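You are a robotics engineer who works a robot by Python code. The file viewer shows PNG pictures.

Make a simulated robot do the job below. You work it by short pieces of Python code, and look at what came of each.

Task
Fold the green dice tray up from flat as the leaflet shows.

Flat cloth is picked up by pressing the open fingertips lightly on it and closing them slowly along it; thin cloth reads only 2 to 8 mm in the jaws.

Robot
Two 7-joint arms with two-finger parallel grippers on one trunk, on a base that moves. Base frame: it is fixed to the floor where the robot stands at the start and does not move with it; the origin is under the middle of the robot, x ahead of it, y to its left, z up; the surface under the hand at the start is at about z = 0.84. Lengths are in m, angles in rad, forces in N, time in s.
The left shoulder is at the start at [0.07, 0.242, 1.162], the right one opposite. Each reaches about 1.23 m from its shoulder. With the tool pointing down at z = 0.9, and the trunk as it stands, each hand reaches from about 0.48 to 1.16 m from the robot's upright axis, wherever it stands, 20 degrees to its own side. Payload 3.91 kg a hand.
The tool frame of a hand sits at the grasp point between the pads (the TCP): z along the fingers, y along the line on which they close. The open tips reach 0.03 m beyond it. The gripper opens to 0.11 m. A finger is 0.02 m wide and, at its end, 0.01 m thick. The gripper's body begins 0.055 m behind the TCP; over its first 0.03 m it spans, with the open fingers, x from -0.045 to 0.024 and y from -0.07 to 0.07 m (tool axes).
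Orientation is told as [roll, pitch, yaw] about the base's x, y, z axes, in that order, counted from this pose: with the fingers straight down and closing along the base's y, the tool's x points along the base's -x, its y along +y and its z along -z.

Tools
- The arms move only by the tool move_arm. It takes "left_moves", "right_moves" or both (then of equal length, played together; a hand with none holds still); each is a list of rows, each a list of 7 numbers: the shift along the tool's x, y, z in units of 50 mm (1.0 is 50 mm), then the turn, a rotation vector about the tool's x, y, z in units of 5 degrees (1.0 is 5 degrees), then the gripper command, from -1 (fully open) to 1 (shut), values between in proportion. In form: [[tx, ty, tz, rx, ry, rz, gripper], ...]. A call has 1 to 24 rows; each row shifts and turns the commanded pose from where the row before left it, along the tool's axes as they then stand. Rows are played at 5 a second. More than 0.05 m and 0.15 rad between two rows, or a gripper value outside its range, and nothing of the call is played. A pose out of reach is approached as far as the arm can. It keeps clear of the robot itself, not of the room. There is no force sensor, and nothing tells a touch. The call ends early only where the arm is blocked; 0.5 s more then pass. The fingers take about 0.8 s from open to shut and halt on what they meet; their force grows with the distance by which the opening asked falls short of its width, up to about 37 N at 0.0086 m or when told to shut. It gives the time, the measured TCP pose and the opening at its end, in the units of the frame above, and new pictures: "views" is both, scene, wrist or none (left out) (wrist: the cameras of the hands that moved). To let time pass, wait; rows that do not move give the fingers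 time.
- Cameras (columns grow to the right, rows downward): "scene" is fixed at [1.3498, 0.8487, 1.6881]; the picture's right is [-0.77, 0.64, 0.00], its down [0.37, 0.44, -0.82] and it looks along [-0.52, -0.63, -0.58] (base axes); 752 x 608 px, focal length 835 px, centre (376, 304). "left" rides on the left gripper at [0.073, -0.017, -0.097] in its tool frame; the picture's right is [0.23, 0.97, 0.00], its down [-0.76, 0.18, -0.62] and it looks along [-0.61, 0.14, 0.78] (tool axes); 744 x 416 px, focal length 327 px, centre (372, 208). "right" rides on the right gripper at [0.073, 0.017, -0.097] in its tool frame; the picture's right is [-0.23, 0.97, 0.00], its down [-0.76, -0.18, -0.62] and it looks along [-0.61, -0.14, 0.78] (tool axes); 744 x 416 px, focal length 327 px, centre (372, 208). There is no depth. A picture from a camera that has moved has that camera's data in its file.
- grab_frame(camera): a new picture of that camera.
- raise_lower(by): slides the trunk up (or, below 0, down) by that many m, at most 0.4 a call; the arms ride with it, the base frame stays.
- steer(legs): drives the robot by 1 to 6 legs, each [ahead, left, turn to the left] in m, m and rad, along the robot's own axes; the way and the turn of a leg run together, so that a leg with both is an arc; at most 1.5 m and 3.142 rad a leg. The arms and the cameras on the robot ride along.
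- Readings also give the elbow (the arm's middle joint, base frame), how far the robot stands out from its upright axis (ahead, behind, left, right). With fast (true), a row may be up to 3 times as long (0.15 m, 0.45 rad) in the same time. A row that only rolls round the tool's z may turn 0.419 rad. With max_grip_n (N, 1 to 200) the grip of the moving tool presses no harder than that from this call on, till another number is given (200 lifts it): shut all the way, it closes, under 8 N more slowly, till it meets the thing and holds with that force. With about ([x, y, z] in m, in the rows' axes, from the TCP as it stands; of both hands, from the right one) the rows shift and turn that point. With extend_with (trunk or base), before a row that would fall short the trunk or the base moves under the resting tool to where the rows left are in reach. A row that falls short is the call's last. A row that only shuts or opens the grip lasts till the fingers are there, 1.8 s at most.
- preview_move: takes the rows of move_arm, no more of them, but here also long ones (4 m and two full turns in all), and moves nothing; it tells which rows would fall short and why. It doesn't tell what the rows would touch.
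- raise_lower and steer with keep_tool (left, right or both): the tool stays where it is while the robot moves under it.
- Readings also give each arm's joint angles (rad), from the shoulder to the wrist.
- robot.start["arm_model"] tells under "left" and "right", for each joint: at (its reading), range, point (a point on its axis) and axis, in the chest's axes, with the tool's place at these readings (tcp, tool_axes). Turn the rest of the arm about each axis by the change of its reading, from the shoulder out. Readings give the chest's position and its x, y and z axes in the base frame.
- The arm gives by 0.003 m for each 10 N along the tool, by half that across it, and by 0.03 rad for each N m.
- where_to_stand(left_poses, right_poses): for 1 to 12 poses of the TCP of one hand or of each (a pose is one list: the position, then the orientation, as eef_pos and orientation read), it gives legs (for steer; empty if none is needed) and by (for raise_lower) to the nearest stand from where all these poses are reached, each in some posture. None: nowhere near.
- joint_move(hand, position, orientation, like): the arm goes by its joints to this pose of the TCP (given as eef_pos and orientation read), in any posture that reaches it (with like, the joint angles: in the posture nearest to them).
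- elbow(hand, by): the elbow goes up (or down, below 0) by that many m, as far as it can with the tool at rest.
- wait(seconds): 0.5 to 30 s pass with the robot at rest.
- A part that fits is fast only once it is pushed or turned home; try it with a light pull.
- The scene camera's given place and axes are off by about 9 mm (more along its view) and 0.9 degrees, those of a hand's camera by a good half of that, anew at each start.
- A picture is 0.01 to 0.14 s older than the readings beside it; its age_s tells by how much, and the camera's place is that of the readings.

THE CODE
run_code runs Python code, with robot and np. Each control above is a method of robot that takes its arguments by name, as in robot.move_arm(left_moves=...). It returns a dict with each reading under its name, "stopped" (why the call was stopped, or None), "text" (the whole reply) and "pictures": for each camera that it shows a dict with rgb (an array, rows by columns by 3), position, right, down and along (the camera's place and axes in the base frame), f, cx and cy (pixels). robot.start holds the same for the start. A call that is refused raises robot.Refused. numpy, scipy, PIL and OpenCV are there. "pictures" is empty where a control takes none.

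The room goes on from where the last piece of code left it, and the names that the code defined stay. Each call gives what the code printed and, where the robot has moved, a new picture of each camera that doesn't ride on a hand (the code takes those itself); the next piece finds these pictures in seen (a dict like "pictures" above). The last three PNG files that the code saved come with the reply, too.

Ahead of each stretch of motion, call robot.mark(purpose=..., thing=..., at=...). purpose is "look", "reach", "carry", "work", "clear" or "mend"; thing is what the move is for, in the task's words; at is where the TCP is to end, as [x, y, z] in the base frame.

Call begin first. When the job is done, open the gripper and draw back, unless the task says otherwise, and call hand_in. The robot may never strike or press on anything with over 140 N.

Request:
begin()

```text
The code runs in /workdir/runs/start0.
time_s: 0.0
left_eef_pos: [0.6345, 0.3736, 1.0901]
left_orientation: [0.0, 0.0, -0.001]
left_gripper_width: 0.11
left_joint angles: [1.138, 1.1, -0.777, 2.103, 1.597, -2.009, 0.932]
left_elbow: [0.3243, 0.7092, 1.0705]
right_eef_pos: [0.8545, -0.2388, 1.0734]
right_orientation: [-0.002, 0.002, -0.001]
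right_gripper_width: 0.1099
right_joint angles: [1.424, 0.709, -1.147, 1.595, -1.688, 1.894, -2.3]
right_elbow: [0.4997, -0.5688, 1.112]
trunk travel left (down, up): [-0.607, 0.333]
robot x, y, heading: [-0.0014, 0.0003, -0.003]
stands out: [0.919, 0.27, 0.811, 0.665]
chest position: [0.011, 0.0003, 1.1621]
chest axes: [[1.0, 0.0, -0.0095], [0.0, 1.0, -0.0012], [0.0095, 0.0012, 1.0]]
at 0 s; pictures: scene
```

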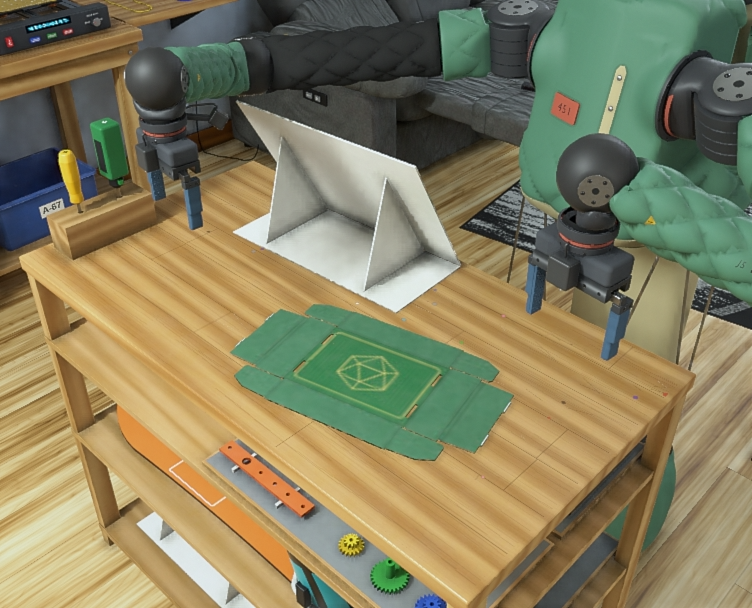

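```python
from PIL import Image
import numpy as np, json
print(robot.start.keys())
for c in ['scene','left','right']:
    r=robot.grab_frame(camera=c)
    p=r['pictures'][c]
    print(c,{k:v for k,v in p.items() if k!='rgb'})
    im=Image.fromarray(p['rgb'])
    im=im.resize((im.width*2,im.height*2),Image.LANCZOS)
    im.save(f'{c}0.png')
print(r['text'])
print(robot.start['arm_model'])
```

```text
dict_keys(['stopped', 'text', 'time_s', 'left_eef_pos', 'left_orientation', 'left_gripper_width', 'left_joint angles', 'left_elbow', 'right_eef_pos', 'right_orientation', 'right_gripper_width', 'right_joint angles', 'right_elbow', 'trunk travel left (down, up)', 'robot x, y, heading', 'stands out', 'chest position', 'chest axes', 'pictures', 'arm_model'])
scene {'position': array([1.3498, 0.8487, 1.6881]), 'right': array([-0.7693,  0.6389,  0.    ]), 'down': array([ 0.3685,  0.4436, -0.8169]), 'along': array([-0.522 , -0.6285, -0.5767]), 'f': 835.2, 'cx': 376.0, 'cy': 304.0, 'age_s': 0.108}
left {'position': array([0.5626, 0.3576, 1.1881]), 'right': array([-0.2274,  0.9738, -0.0015]), 'down': array([0.7625, 0.179 , 0.6218]), 'along': array([ 0.6058,  0.1402, -0.7832]), 'f': 327.4, 'cx': 372.0, 'cy': 208.0, 'age_s': 0.103}
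right {'position': array([ 0.782 , -0.2208,  1.1708]), 'right': array([ 0.226 ,  0.9742, -0.0012]), 'down': array([ 0.7625, -0.1762,  0.6224]), 'along': array([ 0.6061, -0.1416, -0.7827]), 'f': 327.4, 'cx': 372.0, 'cy': 208.0, 'age_s': 0.109}
taken
{'left': {'at': [1.13726, 1.09886, -0.77702, 2.1033, 1.59715, -2.00922, 0.93113], 'range': [[-1.15192, 2.96706], [-0.40143, 2.56563], [-2.56563, 2.56563], [0.03491, 2.51327], [-2.86234, 2.86234], [-2.00713, 2.00713], [-3.00197, 3.00197]], 'point': [[0.059, 0.1545, 0.0015], [0.059, 0.2411, 0.0016], [0.1262, 0.3857, -0.0286], [0.315, 0.7111, -0.0844], [0.4296, 0.6174, -0.0138], [0.6105, 0.3705, 0.133], [0.6115, 0.3706, 0.078]], 'axis': [[0.0, -1.0, -0.0012], [0.4114, -0.0011, 0.9115], [-0.4143, -0.8909, 0.186], [0.2904, -0.323, -0.9007], [-0.5328, 0.7273, -0.4326], [-0.8022, -0.5968, -0.0154], [-0.0178, -0.002, 0.9998]], 'slides': [False, False, False, False, False, False, False], 'tcp': [0.6139, 0.3709, -0.0569], 'tool_axes': [[-0.9998, 0.0001, -0.0178], [0.0001, 1.0, 0.002], [0.0178, 0.002, -0.9998]]}, 'right': {'at': [1.42349, 0.7093, -1.14616, 1.59471, -1.68756, 1.89421, -2.30069], 'range': [[-1.15192, 2.96706], [-0.40143, 2.56563], [-2.56563, 2.56563], [0.03491, 2.51327], [-2.86234, 2.86234], [-2.00713, 2.00713], [-3.00197, 3.00197]], 'point': [[0.059, -0.1572, 0.0011], [0.059, -0.2439, 0.001], [0.1809, -0.3495, -0.016], [0.4894, -0.5704, -0.0436], [0.6179, -0.4811, 0.0054], [0.8305, -0.2413, 0.1174], [0.8315, -0.2412, 0.0624]], 'axis': [[0.0, -1.0, -0.0012], [-0.1374, 0.0012, -0.9905], [0.7517, -0.6511, -0.105], [-0.1405, -0.3137, 0.9391], [0.6263, 0.7064, 0.3297], [-0.7452, 0.6667, -0.0128], [0.018, 0.0008, -0.9998]], 'slides': [False, False, False, False, False, False, False], 'tcp': [0.8339, -0.2411, -0.0726], 'tool_axes':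 [[-0.9998, -0.0001, -0.018], [-0.0001, 1.0, 0.0008], [0.018, 0.0008, -0.9998]]}}
at 0 s; pictures: scene0.png, left0.png, right0.png
```

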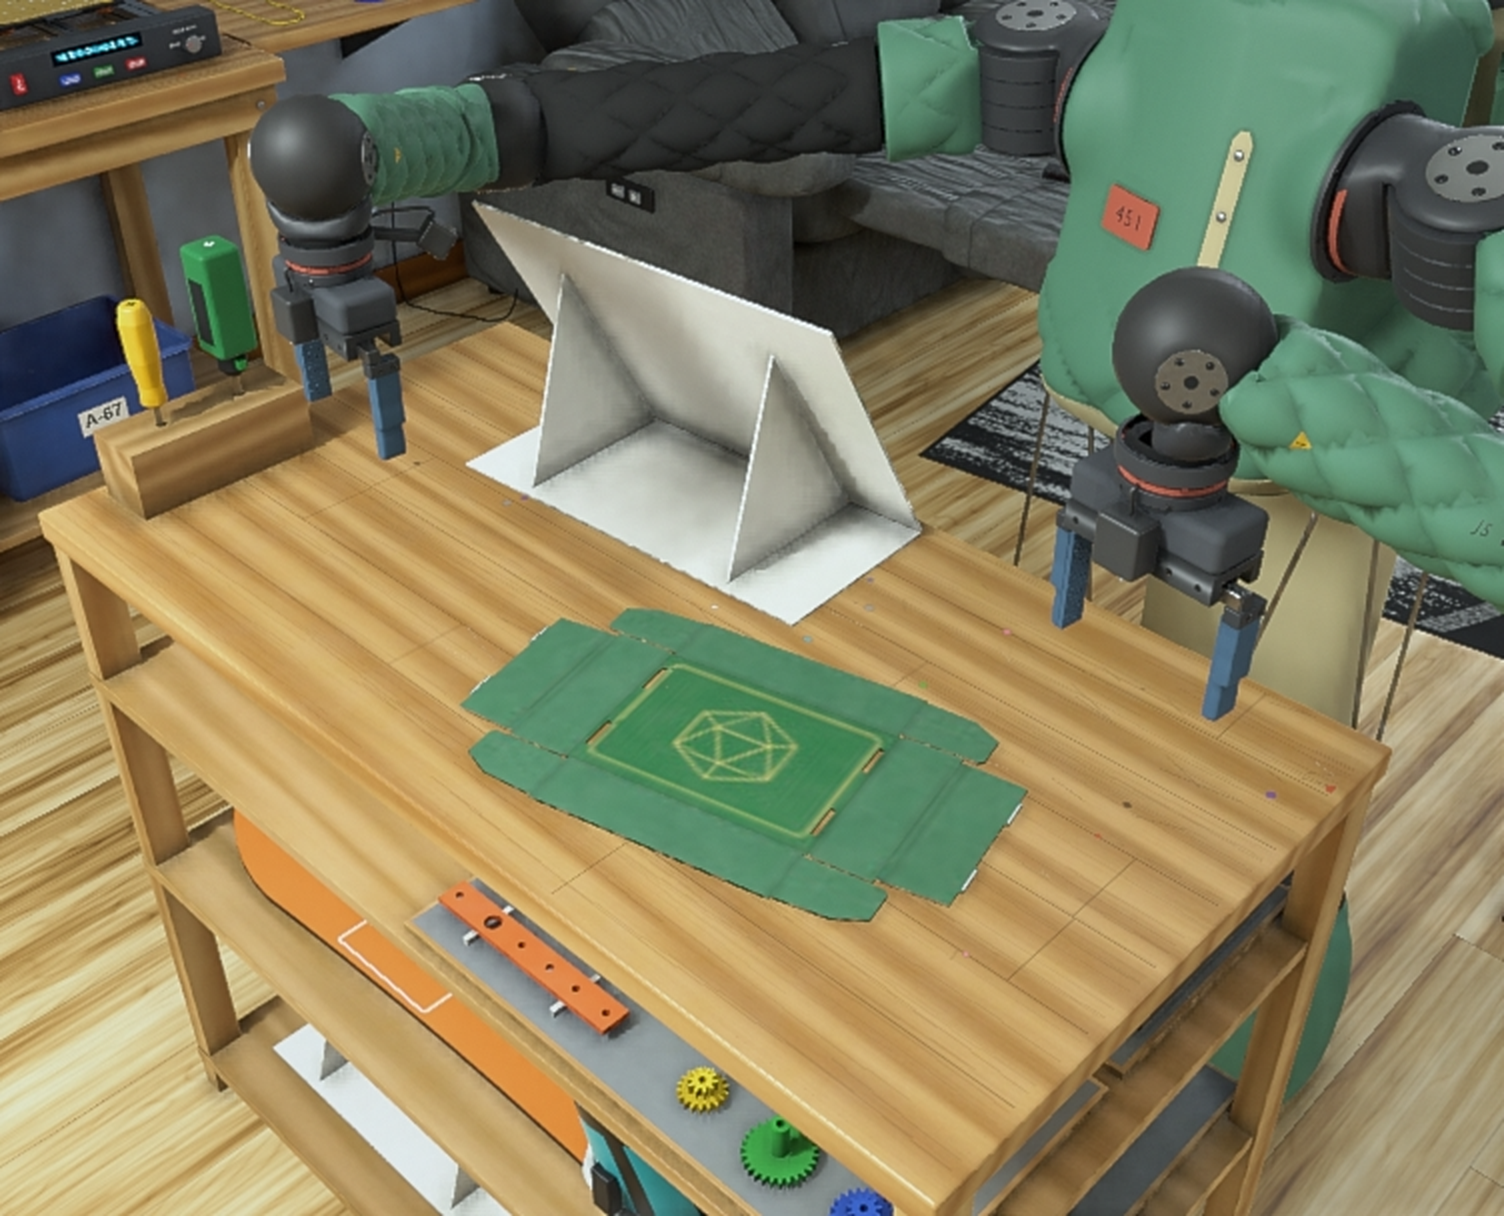

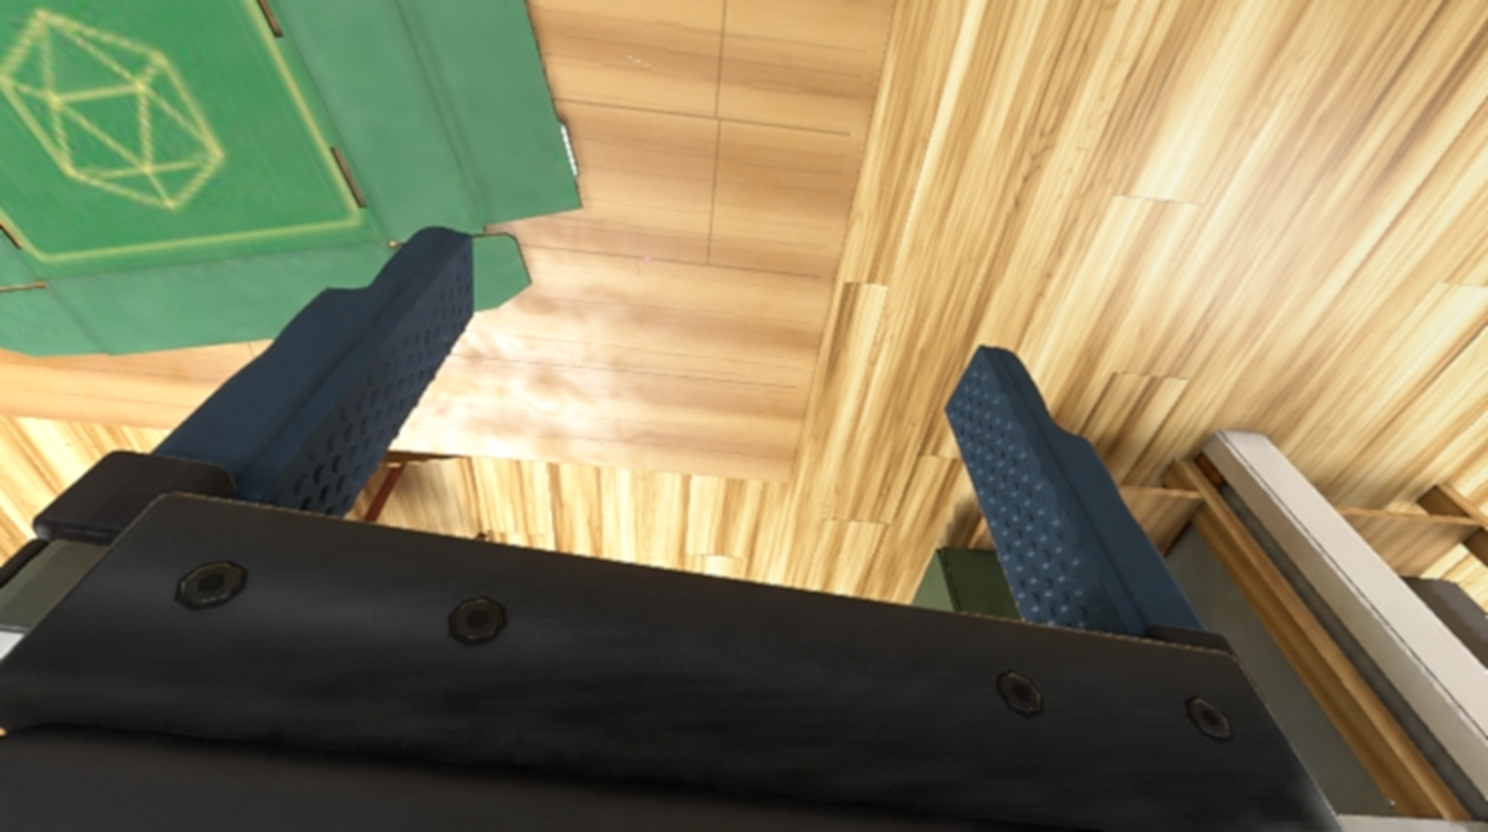

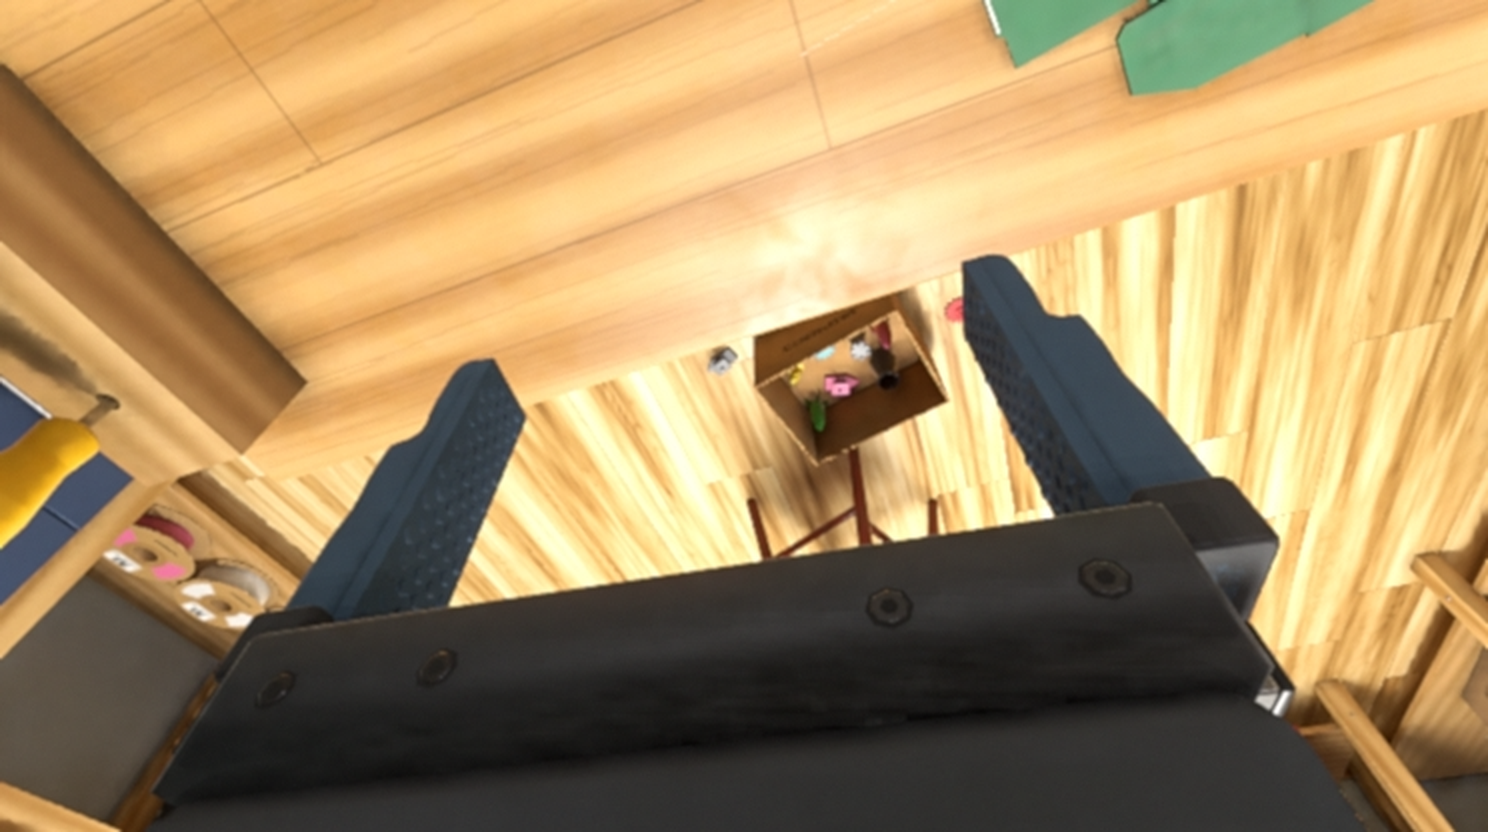

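```python
from scipy.spatial.transform import Rotation as Rot
import cv2
def ray(p,u,v):
    d=np.array(p['along'])+np.array(p['right'])*(u-p['cx'])/p['f']+np.array(p['down'])*(v-p['cy'])/p['f']
    return np.array(p['position']),d/np.linalg.norm(d)
def onz(p,u,v,z=0.84):
    o,d=ray(p,u,v); return o+d*(z-o[2])/d[2]
def proj(p,X):
    X=np.atleast_2d(X)-np.array(p['position'])
    z=X@np.array(p['along'])
    return np.stack([p['cx']+p['f']*(X@np.array(p['right']))/z,p['cy']+p['f']*(X@np.array(p['down']))/z],-1)
P0={c:robot.grab_frame(camera=c)['pictures'][c] for c in ['scene','left','right']}
S=P0['scene']
np.set_printoptions(precision=4,suppress=True)
for n,(u,v) in dict(tableFL=(935,1210),tableNL=(1390,748),tableFR=(40,513),tableNR=(505,322),lf1=(468,464),lf2=(793,624),lf3=(921,531),
   b1=(672,652),b2=(903,735),b3=(805,857),b4=(570,757)).items():
    print(n,onz(S,u/2,v/2))
def topview(p,x0,x1,y0,y1,z=0.84,s=2000):
    # picture: up = +x, left = +y
    xs=np.arange(x1,x0,-1/s); ys=np.arange(y1,y0,-1/s)
    X,Y=np.meshgrid(xs,ys,indexing='ij')
    uv=proj(p,np.stack([X.ravel(),Y.ravel(),np.full(X.size,z)],-1)).reshape(X.shape+(2,)).astype(np.float32)
    return cv2.remap(p['rgb'],uv[...,0],uv[...,1],cv2.INTER_CUBIC)
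def grid(im,x0,x1,y0,y1,s=2000,step=0.05):
    im=im.copy()
    for x in np.arange(np.ceil(x0/step)*step,x1,step):
        r=int((x1-x)*s); cv2.line(im,(0,r),(15,r),(255,0,0),1); cv2.putText(im,f'{x:.2f}',(16,r+4),0,0.45,(255,0,0),1)
        for y in np.arange(np.ceil(y0/step)*step,y1,step):
            c=int((y1-y)*s); cv2.drawMarker(im,(c,r),(255,0,0),cv2.MARKER_CROSS,6,1)
    for y in np.arange(np.ceil(y0/step)*step,y1,step):
        c=int((y1-y)*s); cv2.putText(im,f'{y:.2f}',(c-15,14),0,0.45,(255,0,0),1)
    return im
B=(0.5,1.05,-0.2,0.5)
Image.fromarray(grid(topview(S,*B),*B)).save('top_s.png')
Image.fromarray(grid(topview(P0['left'],*B),*B)).save('top_l.png')
Image.fromarray(S['rgb'][280:480,210:540]).resize((1650,1000),Image.LANCZOS).save('crop.png')
```

```text
tableFL [0.8888 0.4606 0.84  ]
tableNL [0.318  0.3922 0.84  ]
tableFR [ 1.0058 -0.6325  0.84  ]
tableNR [ 0.4347 -0.7024  0.84  ]
lf1 [ 0.6413 -0.4502  0.84  ]
lf2 [ 0.5701 -0.0343  0.84  ]
lf3 [ 0.3793 -0.0706  0.84  ]
b1 [ 0.6758 -0.0691  0.84  ]
b2 [0.6016 0.1357 0.84  ]
b3 [0.753  0.1905 0.84  ]
b4 [ 0.8206 -0.0111  0.84  ]
at 0 s; pictures: top_s.png, top_l.png, crop.png
```

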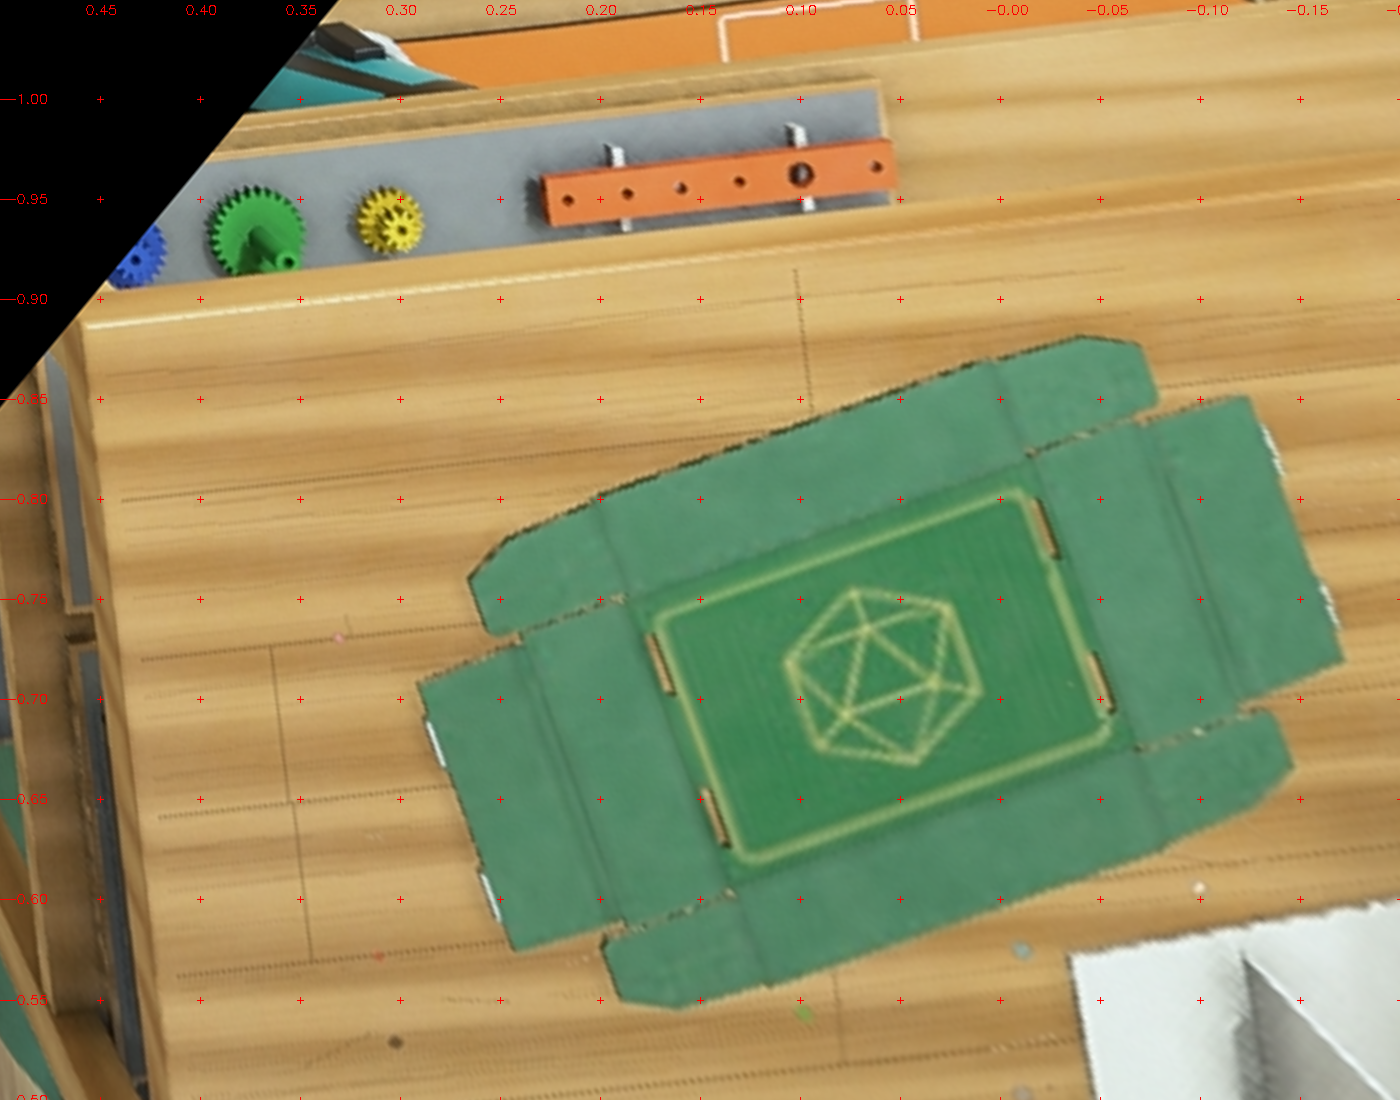

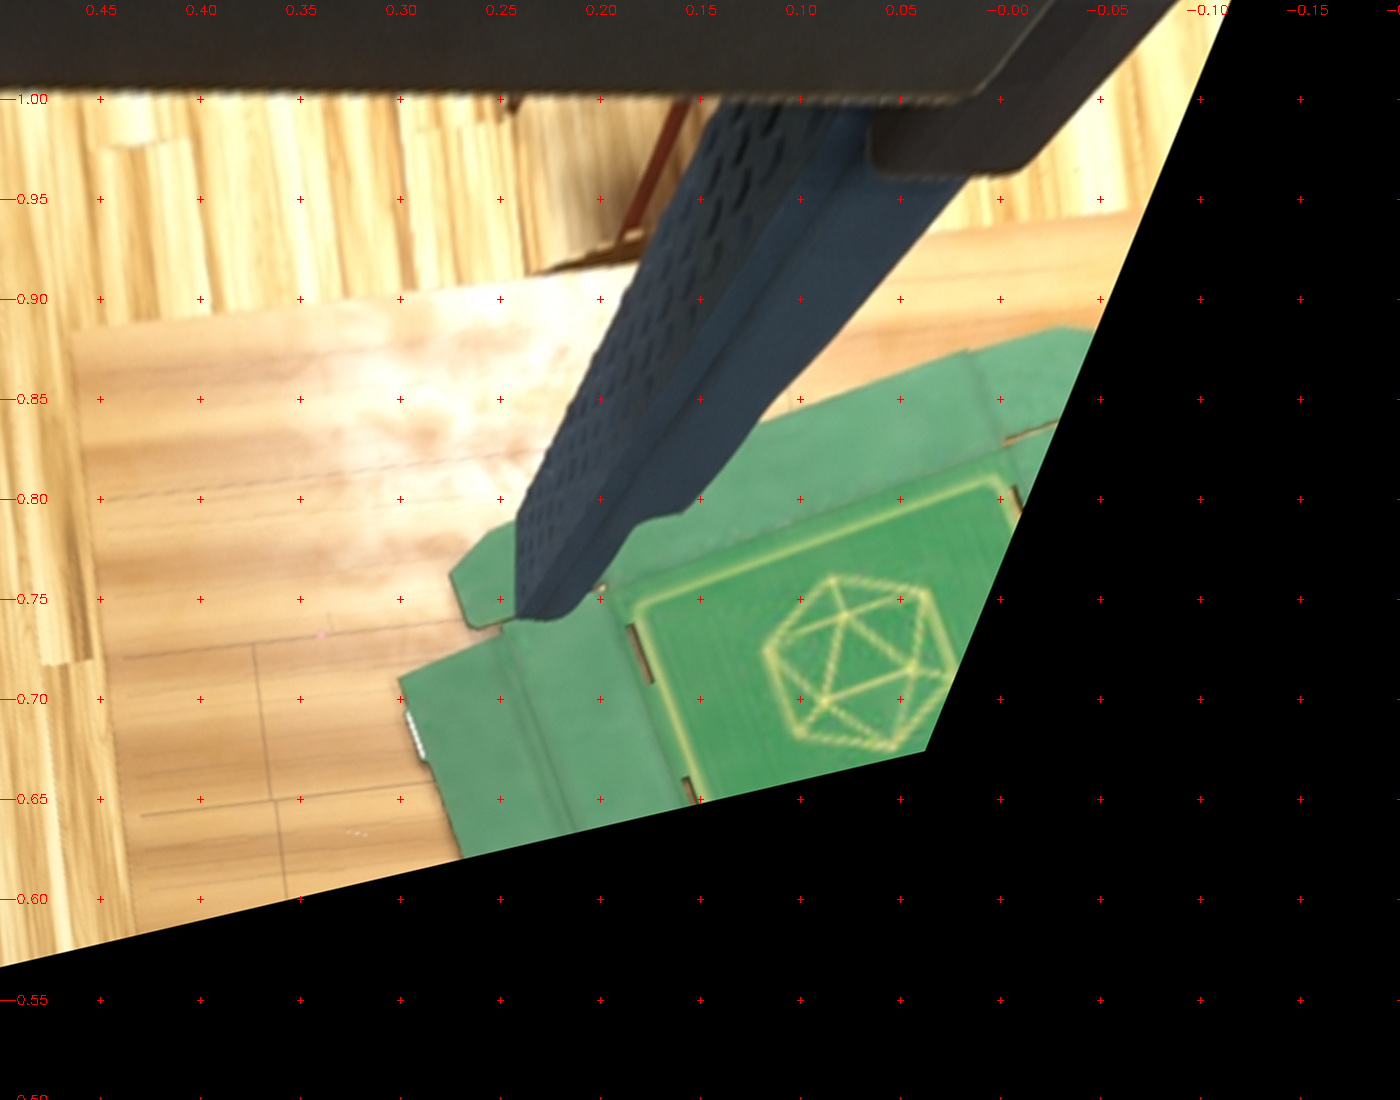

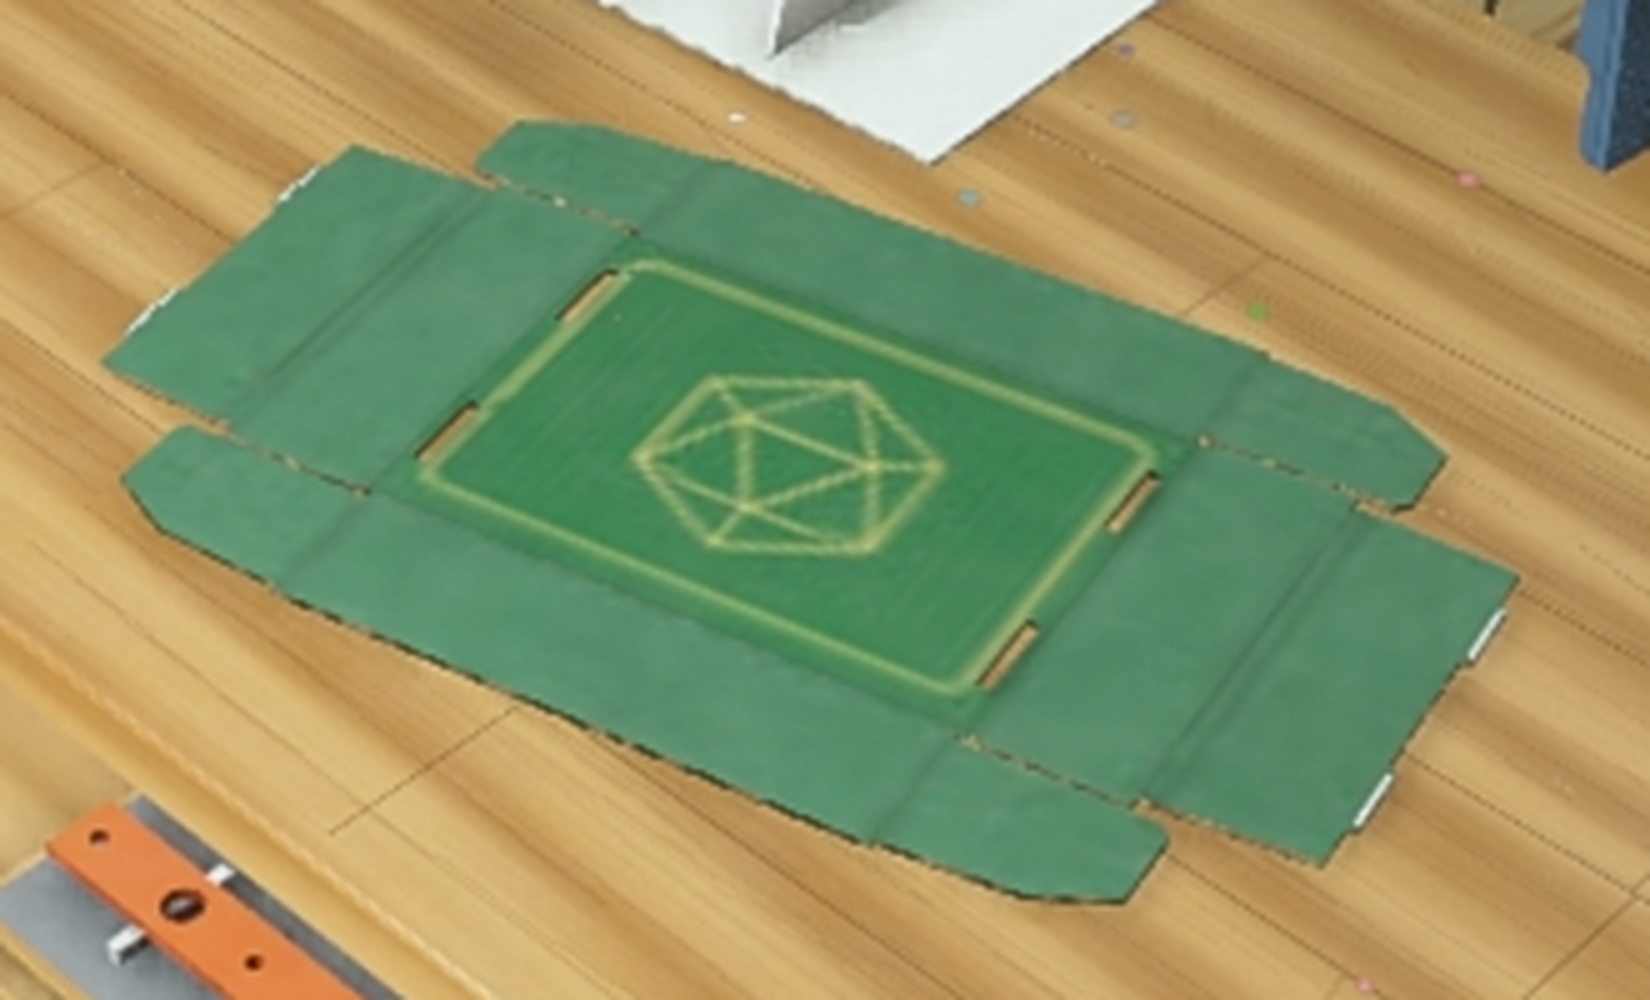

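```python
a=onz(S,921/2,531/2); b=onz(S,793/2,624/2); c=onz(S,468/2,464/2)
e=(b-a)/np.linalg.norm(b-a); n=np.cross(e,[0,0,1])
def onplane(p,u,v,X0,n):
    o,d=ray(p,u,v); return o+d*((X0-o)@n)/(d@n)
tl=onplane(S,833/2,333/2,a,n); tr=onplane(S,475/2,203/2,c,n)
print(a,b,c,e,tl,tr)
R0=np.diag([-1.,1,-1])
def Rof(o): return Rot.from_euler('xyz',o).as_matrix()@R0
def oof(R): return Rot.from_matrix(R@R0.T).as_euler('xyz')
st=robot.start
def pose(side,s=None):
    s=s or st
    return np.array(s[side+'_eef_pos']),Rof(s[side+'_orientation'])
for pos,ori in [([0.38,-0.29,1.13],[0,-0.25,0.17]),([0.35,-0.29,1.10],[0,-0.4,0.17]),([0.40,-0.29,1.17],[0,-0.1,0.17])]:
    print(robot.where_to_stand(right_poses=[pos+ori])['text'])
```

```text
[ 0.3793 -0.0706  0.84  ] [ 0.5701 -0.0343  0.84  ] [ 0.6413 -0.4502  0.84  ] [0.9824 0.187  0.    ] [ 0.5256 -0.0428  1.1002] [ 0.5989 -0.4582  1.1004]
legs: []
by: -0.2
legs: []
by: -0.3
legs: []
by: -0.1
at 0 s; pictures: scene
```

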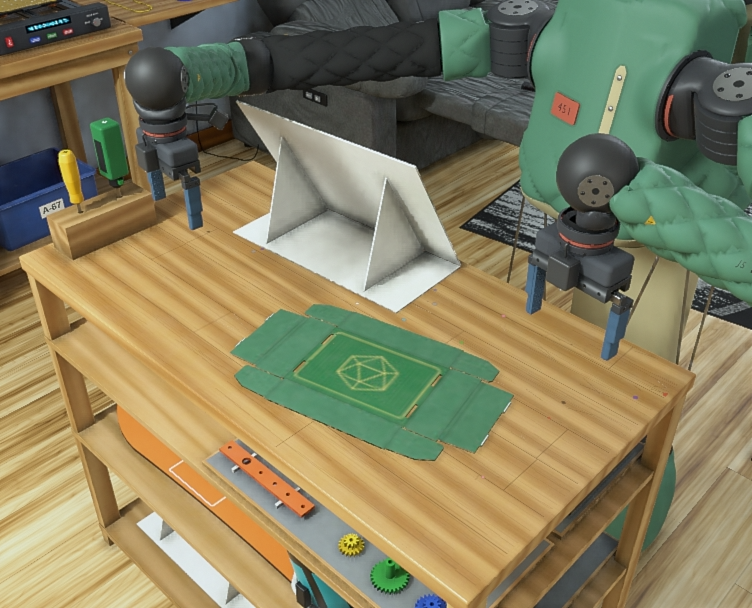

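```python
AM=robot.start['arm_model']
def fk(side,q,chest_p,chest_R):
    m=AM[side]
    R=np.eye(3); t=np.zeros(3); pts=[]; axs=[]
    for i in range(7):
        p=np.array(m['point'][i]); ax=np.array(m['axis'][i]); ax=ax/np.linalg.norm(ax)
        pts.append(R@p+t); axs.append(R@ax)
        Ri=Rot.from_rotvec(ax*(q[i]-m['at'][i])).as_matrix()
        t=t+R@(p-Ri@p); R=R@Ri
    tcp=R@np.array(m['tcp'])+t
    TA=R@np.array(m['tool_axes']).T
    pts=np.array(pts)@chest_R.T+chest_p
    return chest_R@tcp+chest_p,chest_R@TA,pts,np.array(axs)@chest_R.T
def chest(s): return np.array(s['chest position']),np.array(s['chest axes']).T
for sd in ['left','right']:
    p,R,pts,_=fk(sd,st[sd+'_joint angles'],*chest(st)); print(p,oof(R)); print(pts)
def rows_between(p0,R0_,p1,R1,g,n=None,step=0.045,astep=0.13):
    rv=Rot.from_matrix(R0_.T@R1).as_rotvec()
    if n is None: n=max(1,int(np.ceil(max(np.linalg.norm(p1-p0)/step,np.linalg.norm(rv)/astep))))
    rows=[];R=R0_
    for i in range(n):
        d=R.T@((p1-p0)/n)
        rows.append(list(d/0.05)+list(np.degrees(rv/n)/5)+[g])
        R=R@Rot.from_rotvec(rv/n).as_matrix()
    return rows
CAM={'left':(np.array([0.073,-0.017,-0.097]),),'right':(np.array([0.073,0.017,-0.097]),)}
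def cam_in_tool(side):
    p,R=pose(side); c=P0[side]
    return R.T@(c['position']-p), R.T@np.stack([c['right'],c['down'],c['along']],1)
CT={s:cam_in_tool(s) for s in ['left','right']}
def cam_at(side,p,R):
    t,Rc=CT[side]; M=R@Rc
    return dict(position=p+R@t,right=M[:,0],down=M[:,1],along=M[:,2],f=327.4,cx=372.,cy=208.)
LF=np.array([a,a+(tr-tl),tr,tl])
for side,pos,ori in [('left',[0.37,-0.12,1.12],[0,-0.35,-0.55]),('left',[0.36,-0.2,1.12],[0,-0.35,-0.3]),('left',[0.36,-0.05,1.10],[0,-0.45,-0.8]),('left',[0.38,-0.25,1.13],[0,-0.35,-0.1])]:
    p1=np.array(pos);R1=Rof(ori)
    print(pos,ori,proj(cam_at(side,p1,R1),LF).round().tolist())
    r=robot.preview_move(**{side+'_moves':rows_between(*pose(side),p1,R1,-1)})
    print(r['text'])
```

```text
[0.6244 0.3718 1.0994] [ 0.0011 -0.0092  0.0021]
[[0.07   0.1548 1.1629]
 [0.07   0.2414 1.1629]
 [0.1368 0.386  1.132 ]
 [0.3248 0.7116 1.0743]
 [0.4401 0.6181 1.1439]
 [0.6226 0.3716 1.2893]
 [0.6232 0.3716 1.2343]]
[ 0.8442 -0.2406  1.0819] [-0.0011 -0.009  -0.0001]
[[ 0.07   -0.1569  1.1628]
 [ 0.07   -0.2436  1.1628]
 [ 0.1918 -0.3492  1.1449]
 [ 0.5001 -0.57    1.1147]
 [ 0.629  -0.4805  1.1623]
 [ 0.8425 -0.2404  1.2719]
 [ 0.843  -0.2404  1.2169]]
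[0.37, -0.12, 1.12] [0, -0.35, -0.55] [[461.0, -92.0], [157.0, 95.0], [183.0, 315.0], [548.0, 283.0]]
every row is in reach
[0.36, -0.2, 1.12] [0, -0.35, -0.3] [[555.0, -65.0], [153.0, 39.0], [160.0, 300.0], [592.0, 301.0]]
every row is in reach
[0.36, -0.05, 1.1] [0, -0.45, -0.8] [[396.0, -71.0], [200.0, 135.0], [241.0, 315.0], [506.0, 298.0]]
left hand would fall short: row 7, 8, 9, 10, 11, 12 (row 7: joint 4 at its end (1 is at the shoulder); short by 0.004 m and 0.0 rad; the last pose is in reach with the trunk moved by -0.15 m; with extend_with the robot looks for a place from which the rows are in reach)
[0.38, -0.25, 1.13] [0, -0.35, -0.1] [[602.0, -51.0], [150.0, -36.0], [131.0, 269.0], [600.0, 296.0]]
every row is in reach
at 0 s; pictures: scene
```

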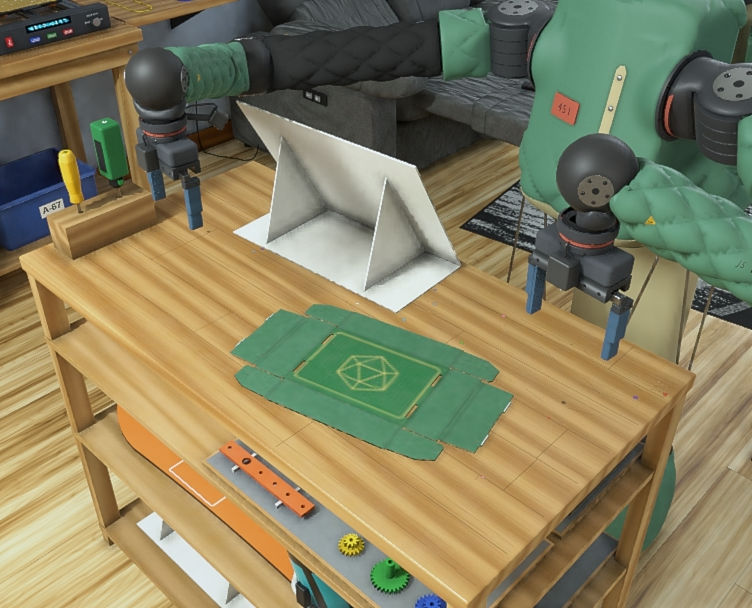

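```python
from scipy.spatial.transform import Slerp
from scipy.interpolate import CubicSpline, PchipInterpolator
def rows_from_poses(p0,R0_,poses):
    rows=[];p=np.array(p0);R=R0_
    for (p1,R1,g) in poses:
        d=R.T@(np.array(p1)-p); rv=Rot.from_matrix(R.T@R1).as_rotvec()
        rows.append([float(x) for x in list(d/0.05)+list(np.degrees(rv)/5)+[g]])
        p=np.array(p1);R=R1
    return rows
def path(p0,R0_,g0,wps,step=0.045,astep=0.13):
    # wps: list of (p,R,g[,n]) ; piecewise linear
    out=[];p=np.array(p0,float);R=R0_;g=g0
    for w in wps:
        p1,R1,g1=np.array(w[0],float),w[1],w[2]
        rv=Rot.from_matrix(R.T@R1).as_rotvec()
        n=w[3] if len(w)>3 else max(1,int(np.ceil(max(np.linalg.norm(p1-p)/step,np.linalg.norm(rv)/astep))))
        for i in range(1,n+1):
            t=i/n
            out.append((p+(p1-p)*t,R@Rot.from_rotvec(rv*t).as_matrix(),g+(g1-g)*t))
        p,R,g=p1,R1,g1
    return out
for side,pos,ori in [('left',[0.37,-0.24,1.16],[0,-0.2,-0.05]),('left',[0.36,-0.25,1.15],[0,-0.22,-0.03]),('left',[0.35,-0.26,1.13],[0,-0.3,0.0]),('left',[0.34,-0.26,1.15],[0,-0.3,0.0])]:
    p1=np.array(pos);R1=Rof(ori)
    print(pos,ori,proj(cam_at(side,p1,R1),LF).round().tolist())
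    ps=path(*pose(side),-1,[([0.44,0.05,1.15],Rof([0,-0.2,-0.3]),-1),(p1,R1,-1)])
    r=robot.preview_move(**{side+'_moves':rows_from_poses(*pose(side),ps)})
    print(len(ps),r['text'])
print(r.keys())
```

```text
[0.37, -0.24, 1.16] [0, -0.2, -0.05] [[538.0, 9.0], [156.0, 2.0], [107.0, 275.0], [557.0, 294.0]]
16 every row is in reach
[0.36, -0.25, 1.15] [0, -0.22, -0.03] [[545.0, 21.0], [160.0, 5.0], [112.0, 283.0], [558.0, 308.0]]
16 every row is in reach
[0.35, -0.26, 1.13] [0, -0.3, 0.0] [[563.0, 23.0], [156.0, -10.0], [115.0, 284.0], [555.0, 320.0]]
17 every row is in reach
[0.34, -0.26, 1.15] [0, -0.3, 0.0] [[552.0, 23.0], [167.0, -8.0], [129.0, 268.0], [544.0, 303.0]]
17 every row is in reach
dict_keys(['stopped', 'text', 'every row is in reach', 'pictures'])
at 0 s; pictures: scene
```

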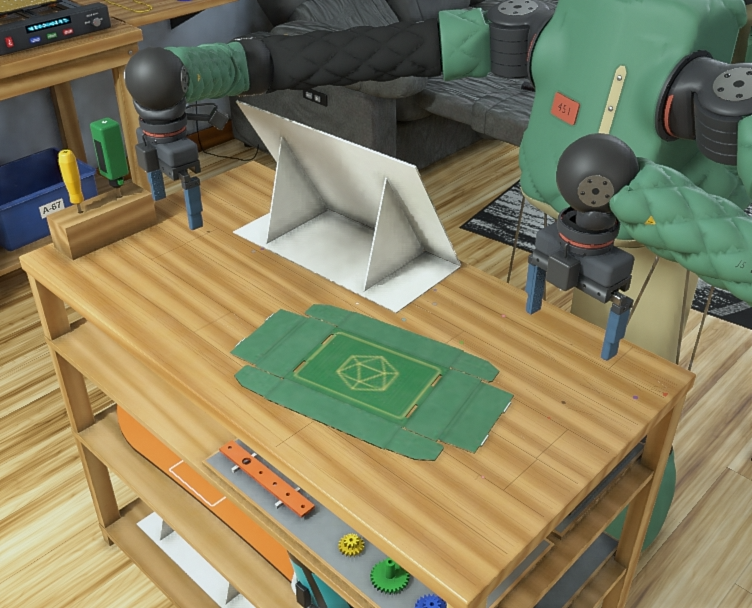

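```python
cmd={s:[*pose(s),-1.0] for s in ['left','right']}
LOG=[]
def show_state(r):
    for s in ['left','right']:
        p,R=pose(s,r)
        print(s,'pos',p,'ori',np.array(r[s+'_orientation']),'w',r[s+'_gripper_width'],'err mm',((p-cmd[s][0])*1000).round(1),'rot err',Rot.from_matrix(R@cmd[s][1].T).as_rotvec().round(3),'elbow',r[s+'_elbow'],'q',r[s+'_joint angles'])
    print('t',r['time_s'],'stopped',r['stopped'],'chest',r['chest position'])
def play(L=None,Rr=None,views='both',**kw):
    global st
    args={}
    n=max(len(L or []),len(Rr or []))
    for s,ps in (('left',L),('right',Rr)):
        if ps:
            ps=list(ps)+[ps[-1]]*(n-len(ps))
            args[s+'_moves']=rows_from_poses(cmd[s][0],cmd[s][1],ps)
    r=robot.move_arm(views=views,**args,**kw)
    for s,ps in (('left',L),('right',Rr)):
        if ps: cmd[s]=[np.array(ps[-1][0]),ps[-1][1],ps[-1][2]]
    st=r; LOG.append(r); show_state(r)
    if r['stopped']: print(r['text'])
    return r
def save(p,name,k=2,rot=False):
    im=Image.fromarray(p['rgb'])
    if rot: im=im.rotate(180)
    im.resize((int(im.width*k),int(im.height*k)),Image.LANCZOS).save(name)
robot.mark(purpose='look',thing='leaflet',at=[0.36,-0.25,1.15])
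r=play(L=path(*cmd['left'],[([0.44,0.05,1.15],Rof([0,-0.2,-0.3]),-1)]))
P1=r['pictures']; save(P1['left'],'l1.png',rot=True)
print(r['text'])
```

```text
left pos [0.4377 0.0455 1.1524] ori [ 0.001 -0.197 -0.295] w 0.11 err mm [-2.3 -4.5  2.4] rot err [0.002 0.003 0.005] elbow [0.5152, 0.5311, 1.2526] q [1.742, 0.628, -1.234, 2.478, 1.796, -1.73, 1.58]
right pos [ 0.8535 -0.2407  1.0711] ori [ 0.     0.002 -0.001] w 0.1099 err mm [-1.  -1.9 -2.3] rot err [ 0.002 -0.    -0.   ] elbow [0.4983, -0.5718, 1.1152] q [1.428, 0.71, -1.152, 1.595, -1.684, 1.892, -2.3]
t 3.0 stopped None chest [0.0111, -0.0006, 1.161]
time_s: 3.0
left_eef_pos: [0.4377, 0.0455, 1.1524]
left_orientation: [0.001, -0.197, -0.295]
left_gripper_width: 0.11
left_joint angles: [1.742, 0.628, -1.234, 2.478, 1.796, -1.73, 1.58]
left_elbow: [0.5152, 0.5311, 1.2526]
right_eef_pos: [0.8535, -0.2407, 1.0711]
right_orientation: [0.0, 0.002, -0.001]
right_gripper_width: 0.1099
right_joint angles: [1.428, 0.71, -1.152, 1.595, -1.684, 1.892, -2.3]
right_elbow: [0.4983, -0.5718, 1.1152]
left joints allow a turn about the tool's z of: [4.538, -1.396]
trunk travel left (down, up): [-0.607, 0.333]
robot x, y, heading: [-0.0014, 0.0003, -0.003]
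stands out: [0.919, 0.27, 0.62, 0.668]
chest position: [0.0111, -0.0006, 1.161]
chest axes: [[1.0, -0.0002, -0.0098], [0.0003, 1.0, 0.0009], [0.0098, -0.001, 1.0]]
at 3 s; pictures: scene, l1.png
```

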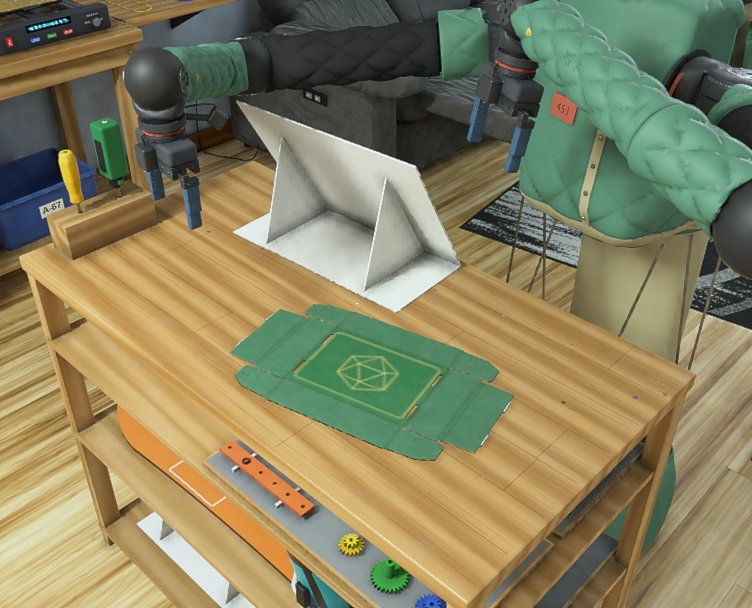

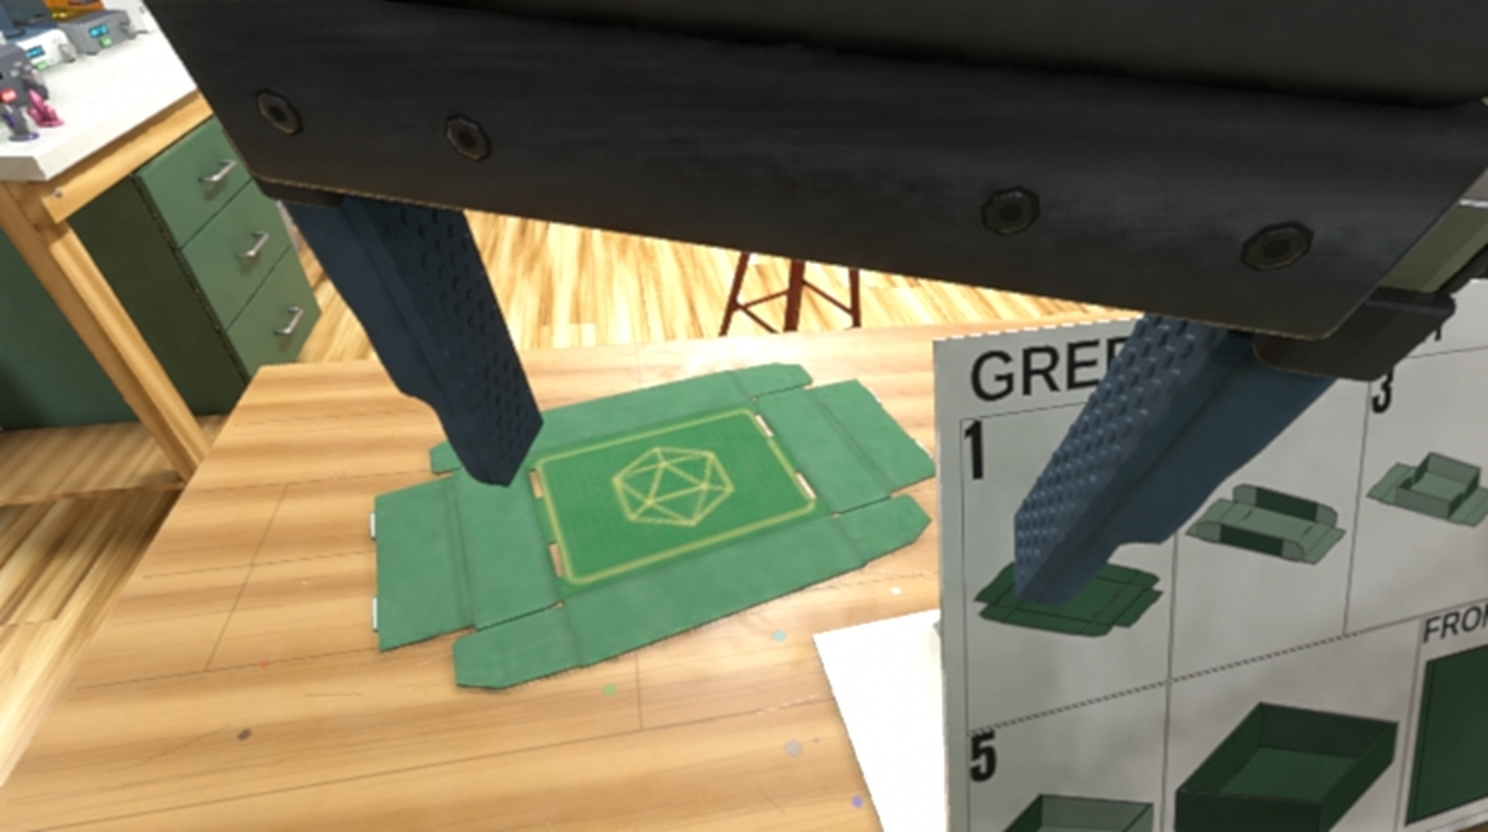

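```python
r=play(L=path(*cmd['left'],[([0.36,-0.22,1.15],Rof([0,-0.22,-0.06]),-1)]))
P2=r['pictures']; save(P2['left'],'l2.png',rot=True)
def rectify(p,O,ex,ey,w,h,s=3500):
    xs=np.arange(0,w,1/s); ys=np.arange(0,h,1/s)
    X,Y=np.meshgrid(xs,ys)
    uv=proj(p,O+X.reshape(-1,1)*ex+Y.reshape(-1,1)*ey).reshape(X.shape+(2,)).astype(np.float32)
    return cv2.remap(p['rgb'],uv[...,0],uv[...,1],cv2.INTER_CUBIC)
ex=(tr-tl)/np.linalg.norm(tr-tl); ey=(a-tl)/np.linalg.norm(a-tl)
Image.fromarray(rectify(P2['left'],tl-0.02*ex-0.02*ey,ex,ey,0.46,0.34)).save('leaf.png')
```

```text
left pos [ 0.3589 -0.2213  1.1516] ori [ 0.003 -0.22  -0.065] w 0.11 err mm [-1.1 -1.3  1.6] rot err [ 0.003 -0.    -0.004] elbow [0.5825, 0.2, 1.3366] q [1.88, -0.01, -1.361, 2.187, 1.749, -1.681, 2.154]
right pos [ 0.8553 -0.2389  1.073 ] ori [-0.002  0.002 -0.001] w 0.1099 err mm [ 0.8 -0.1 -0.4] rot err [0. 0. 0.] elbow [0.5007, -0.5695, 1.1186] q [1.426, 0.705, -1.154, 1.595, -1.688, 1.892, -2.295]
t 4.9 stopped None chest [0.0117, -0.0028, 1.1654]
at 5 s; pictures: scene, l2.png, leaf.png
```

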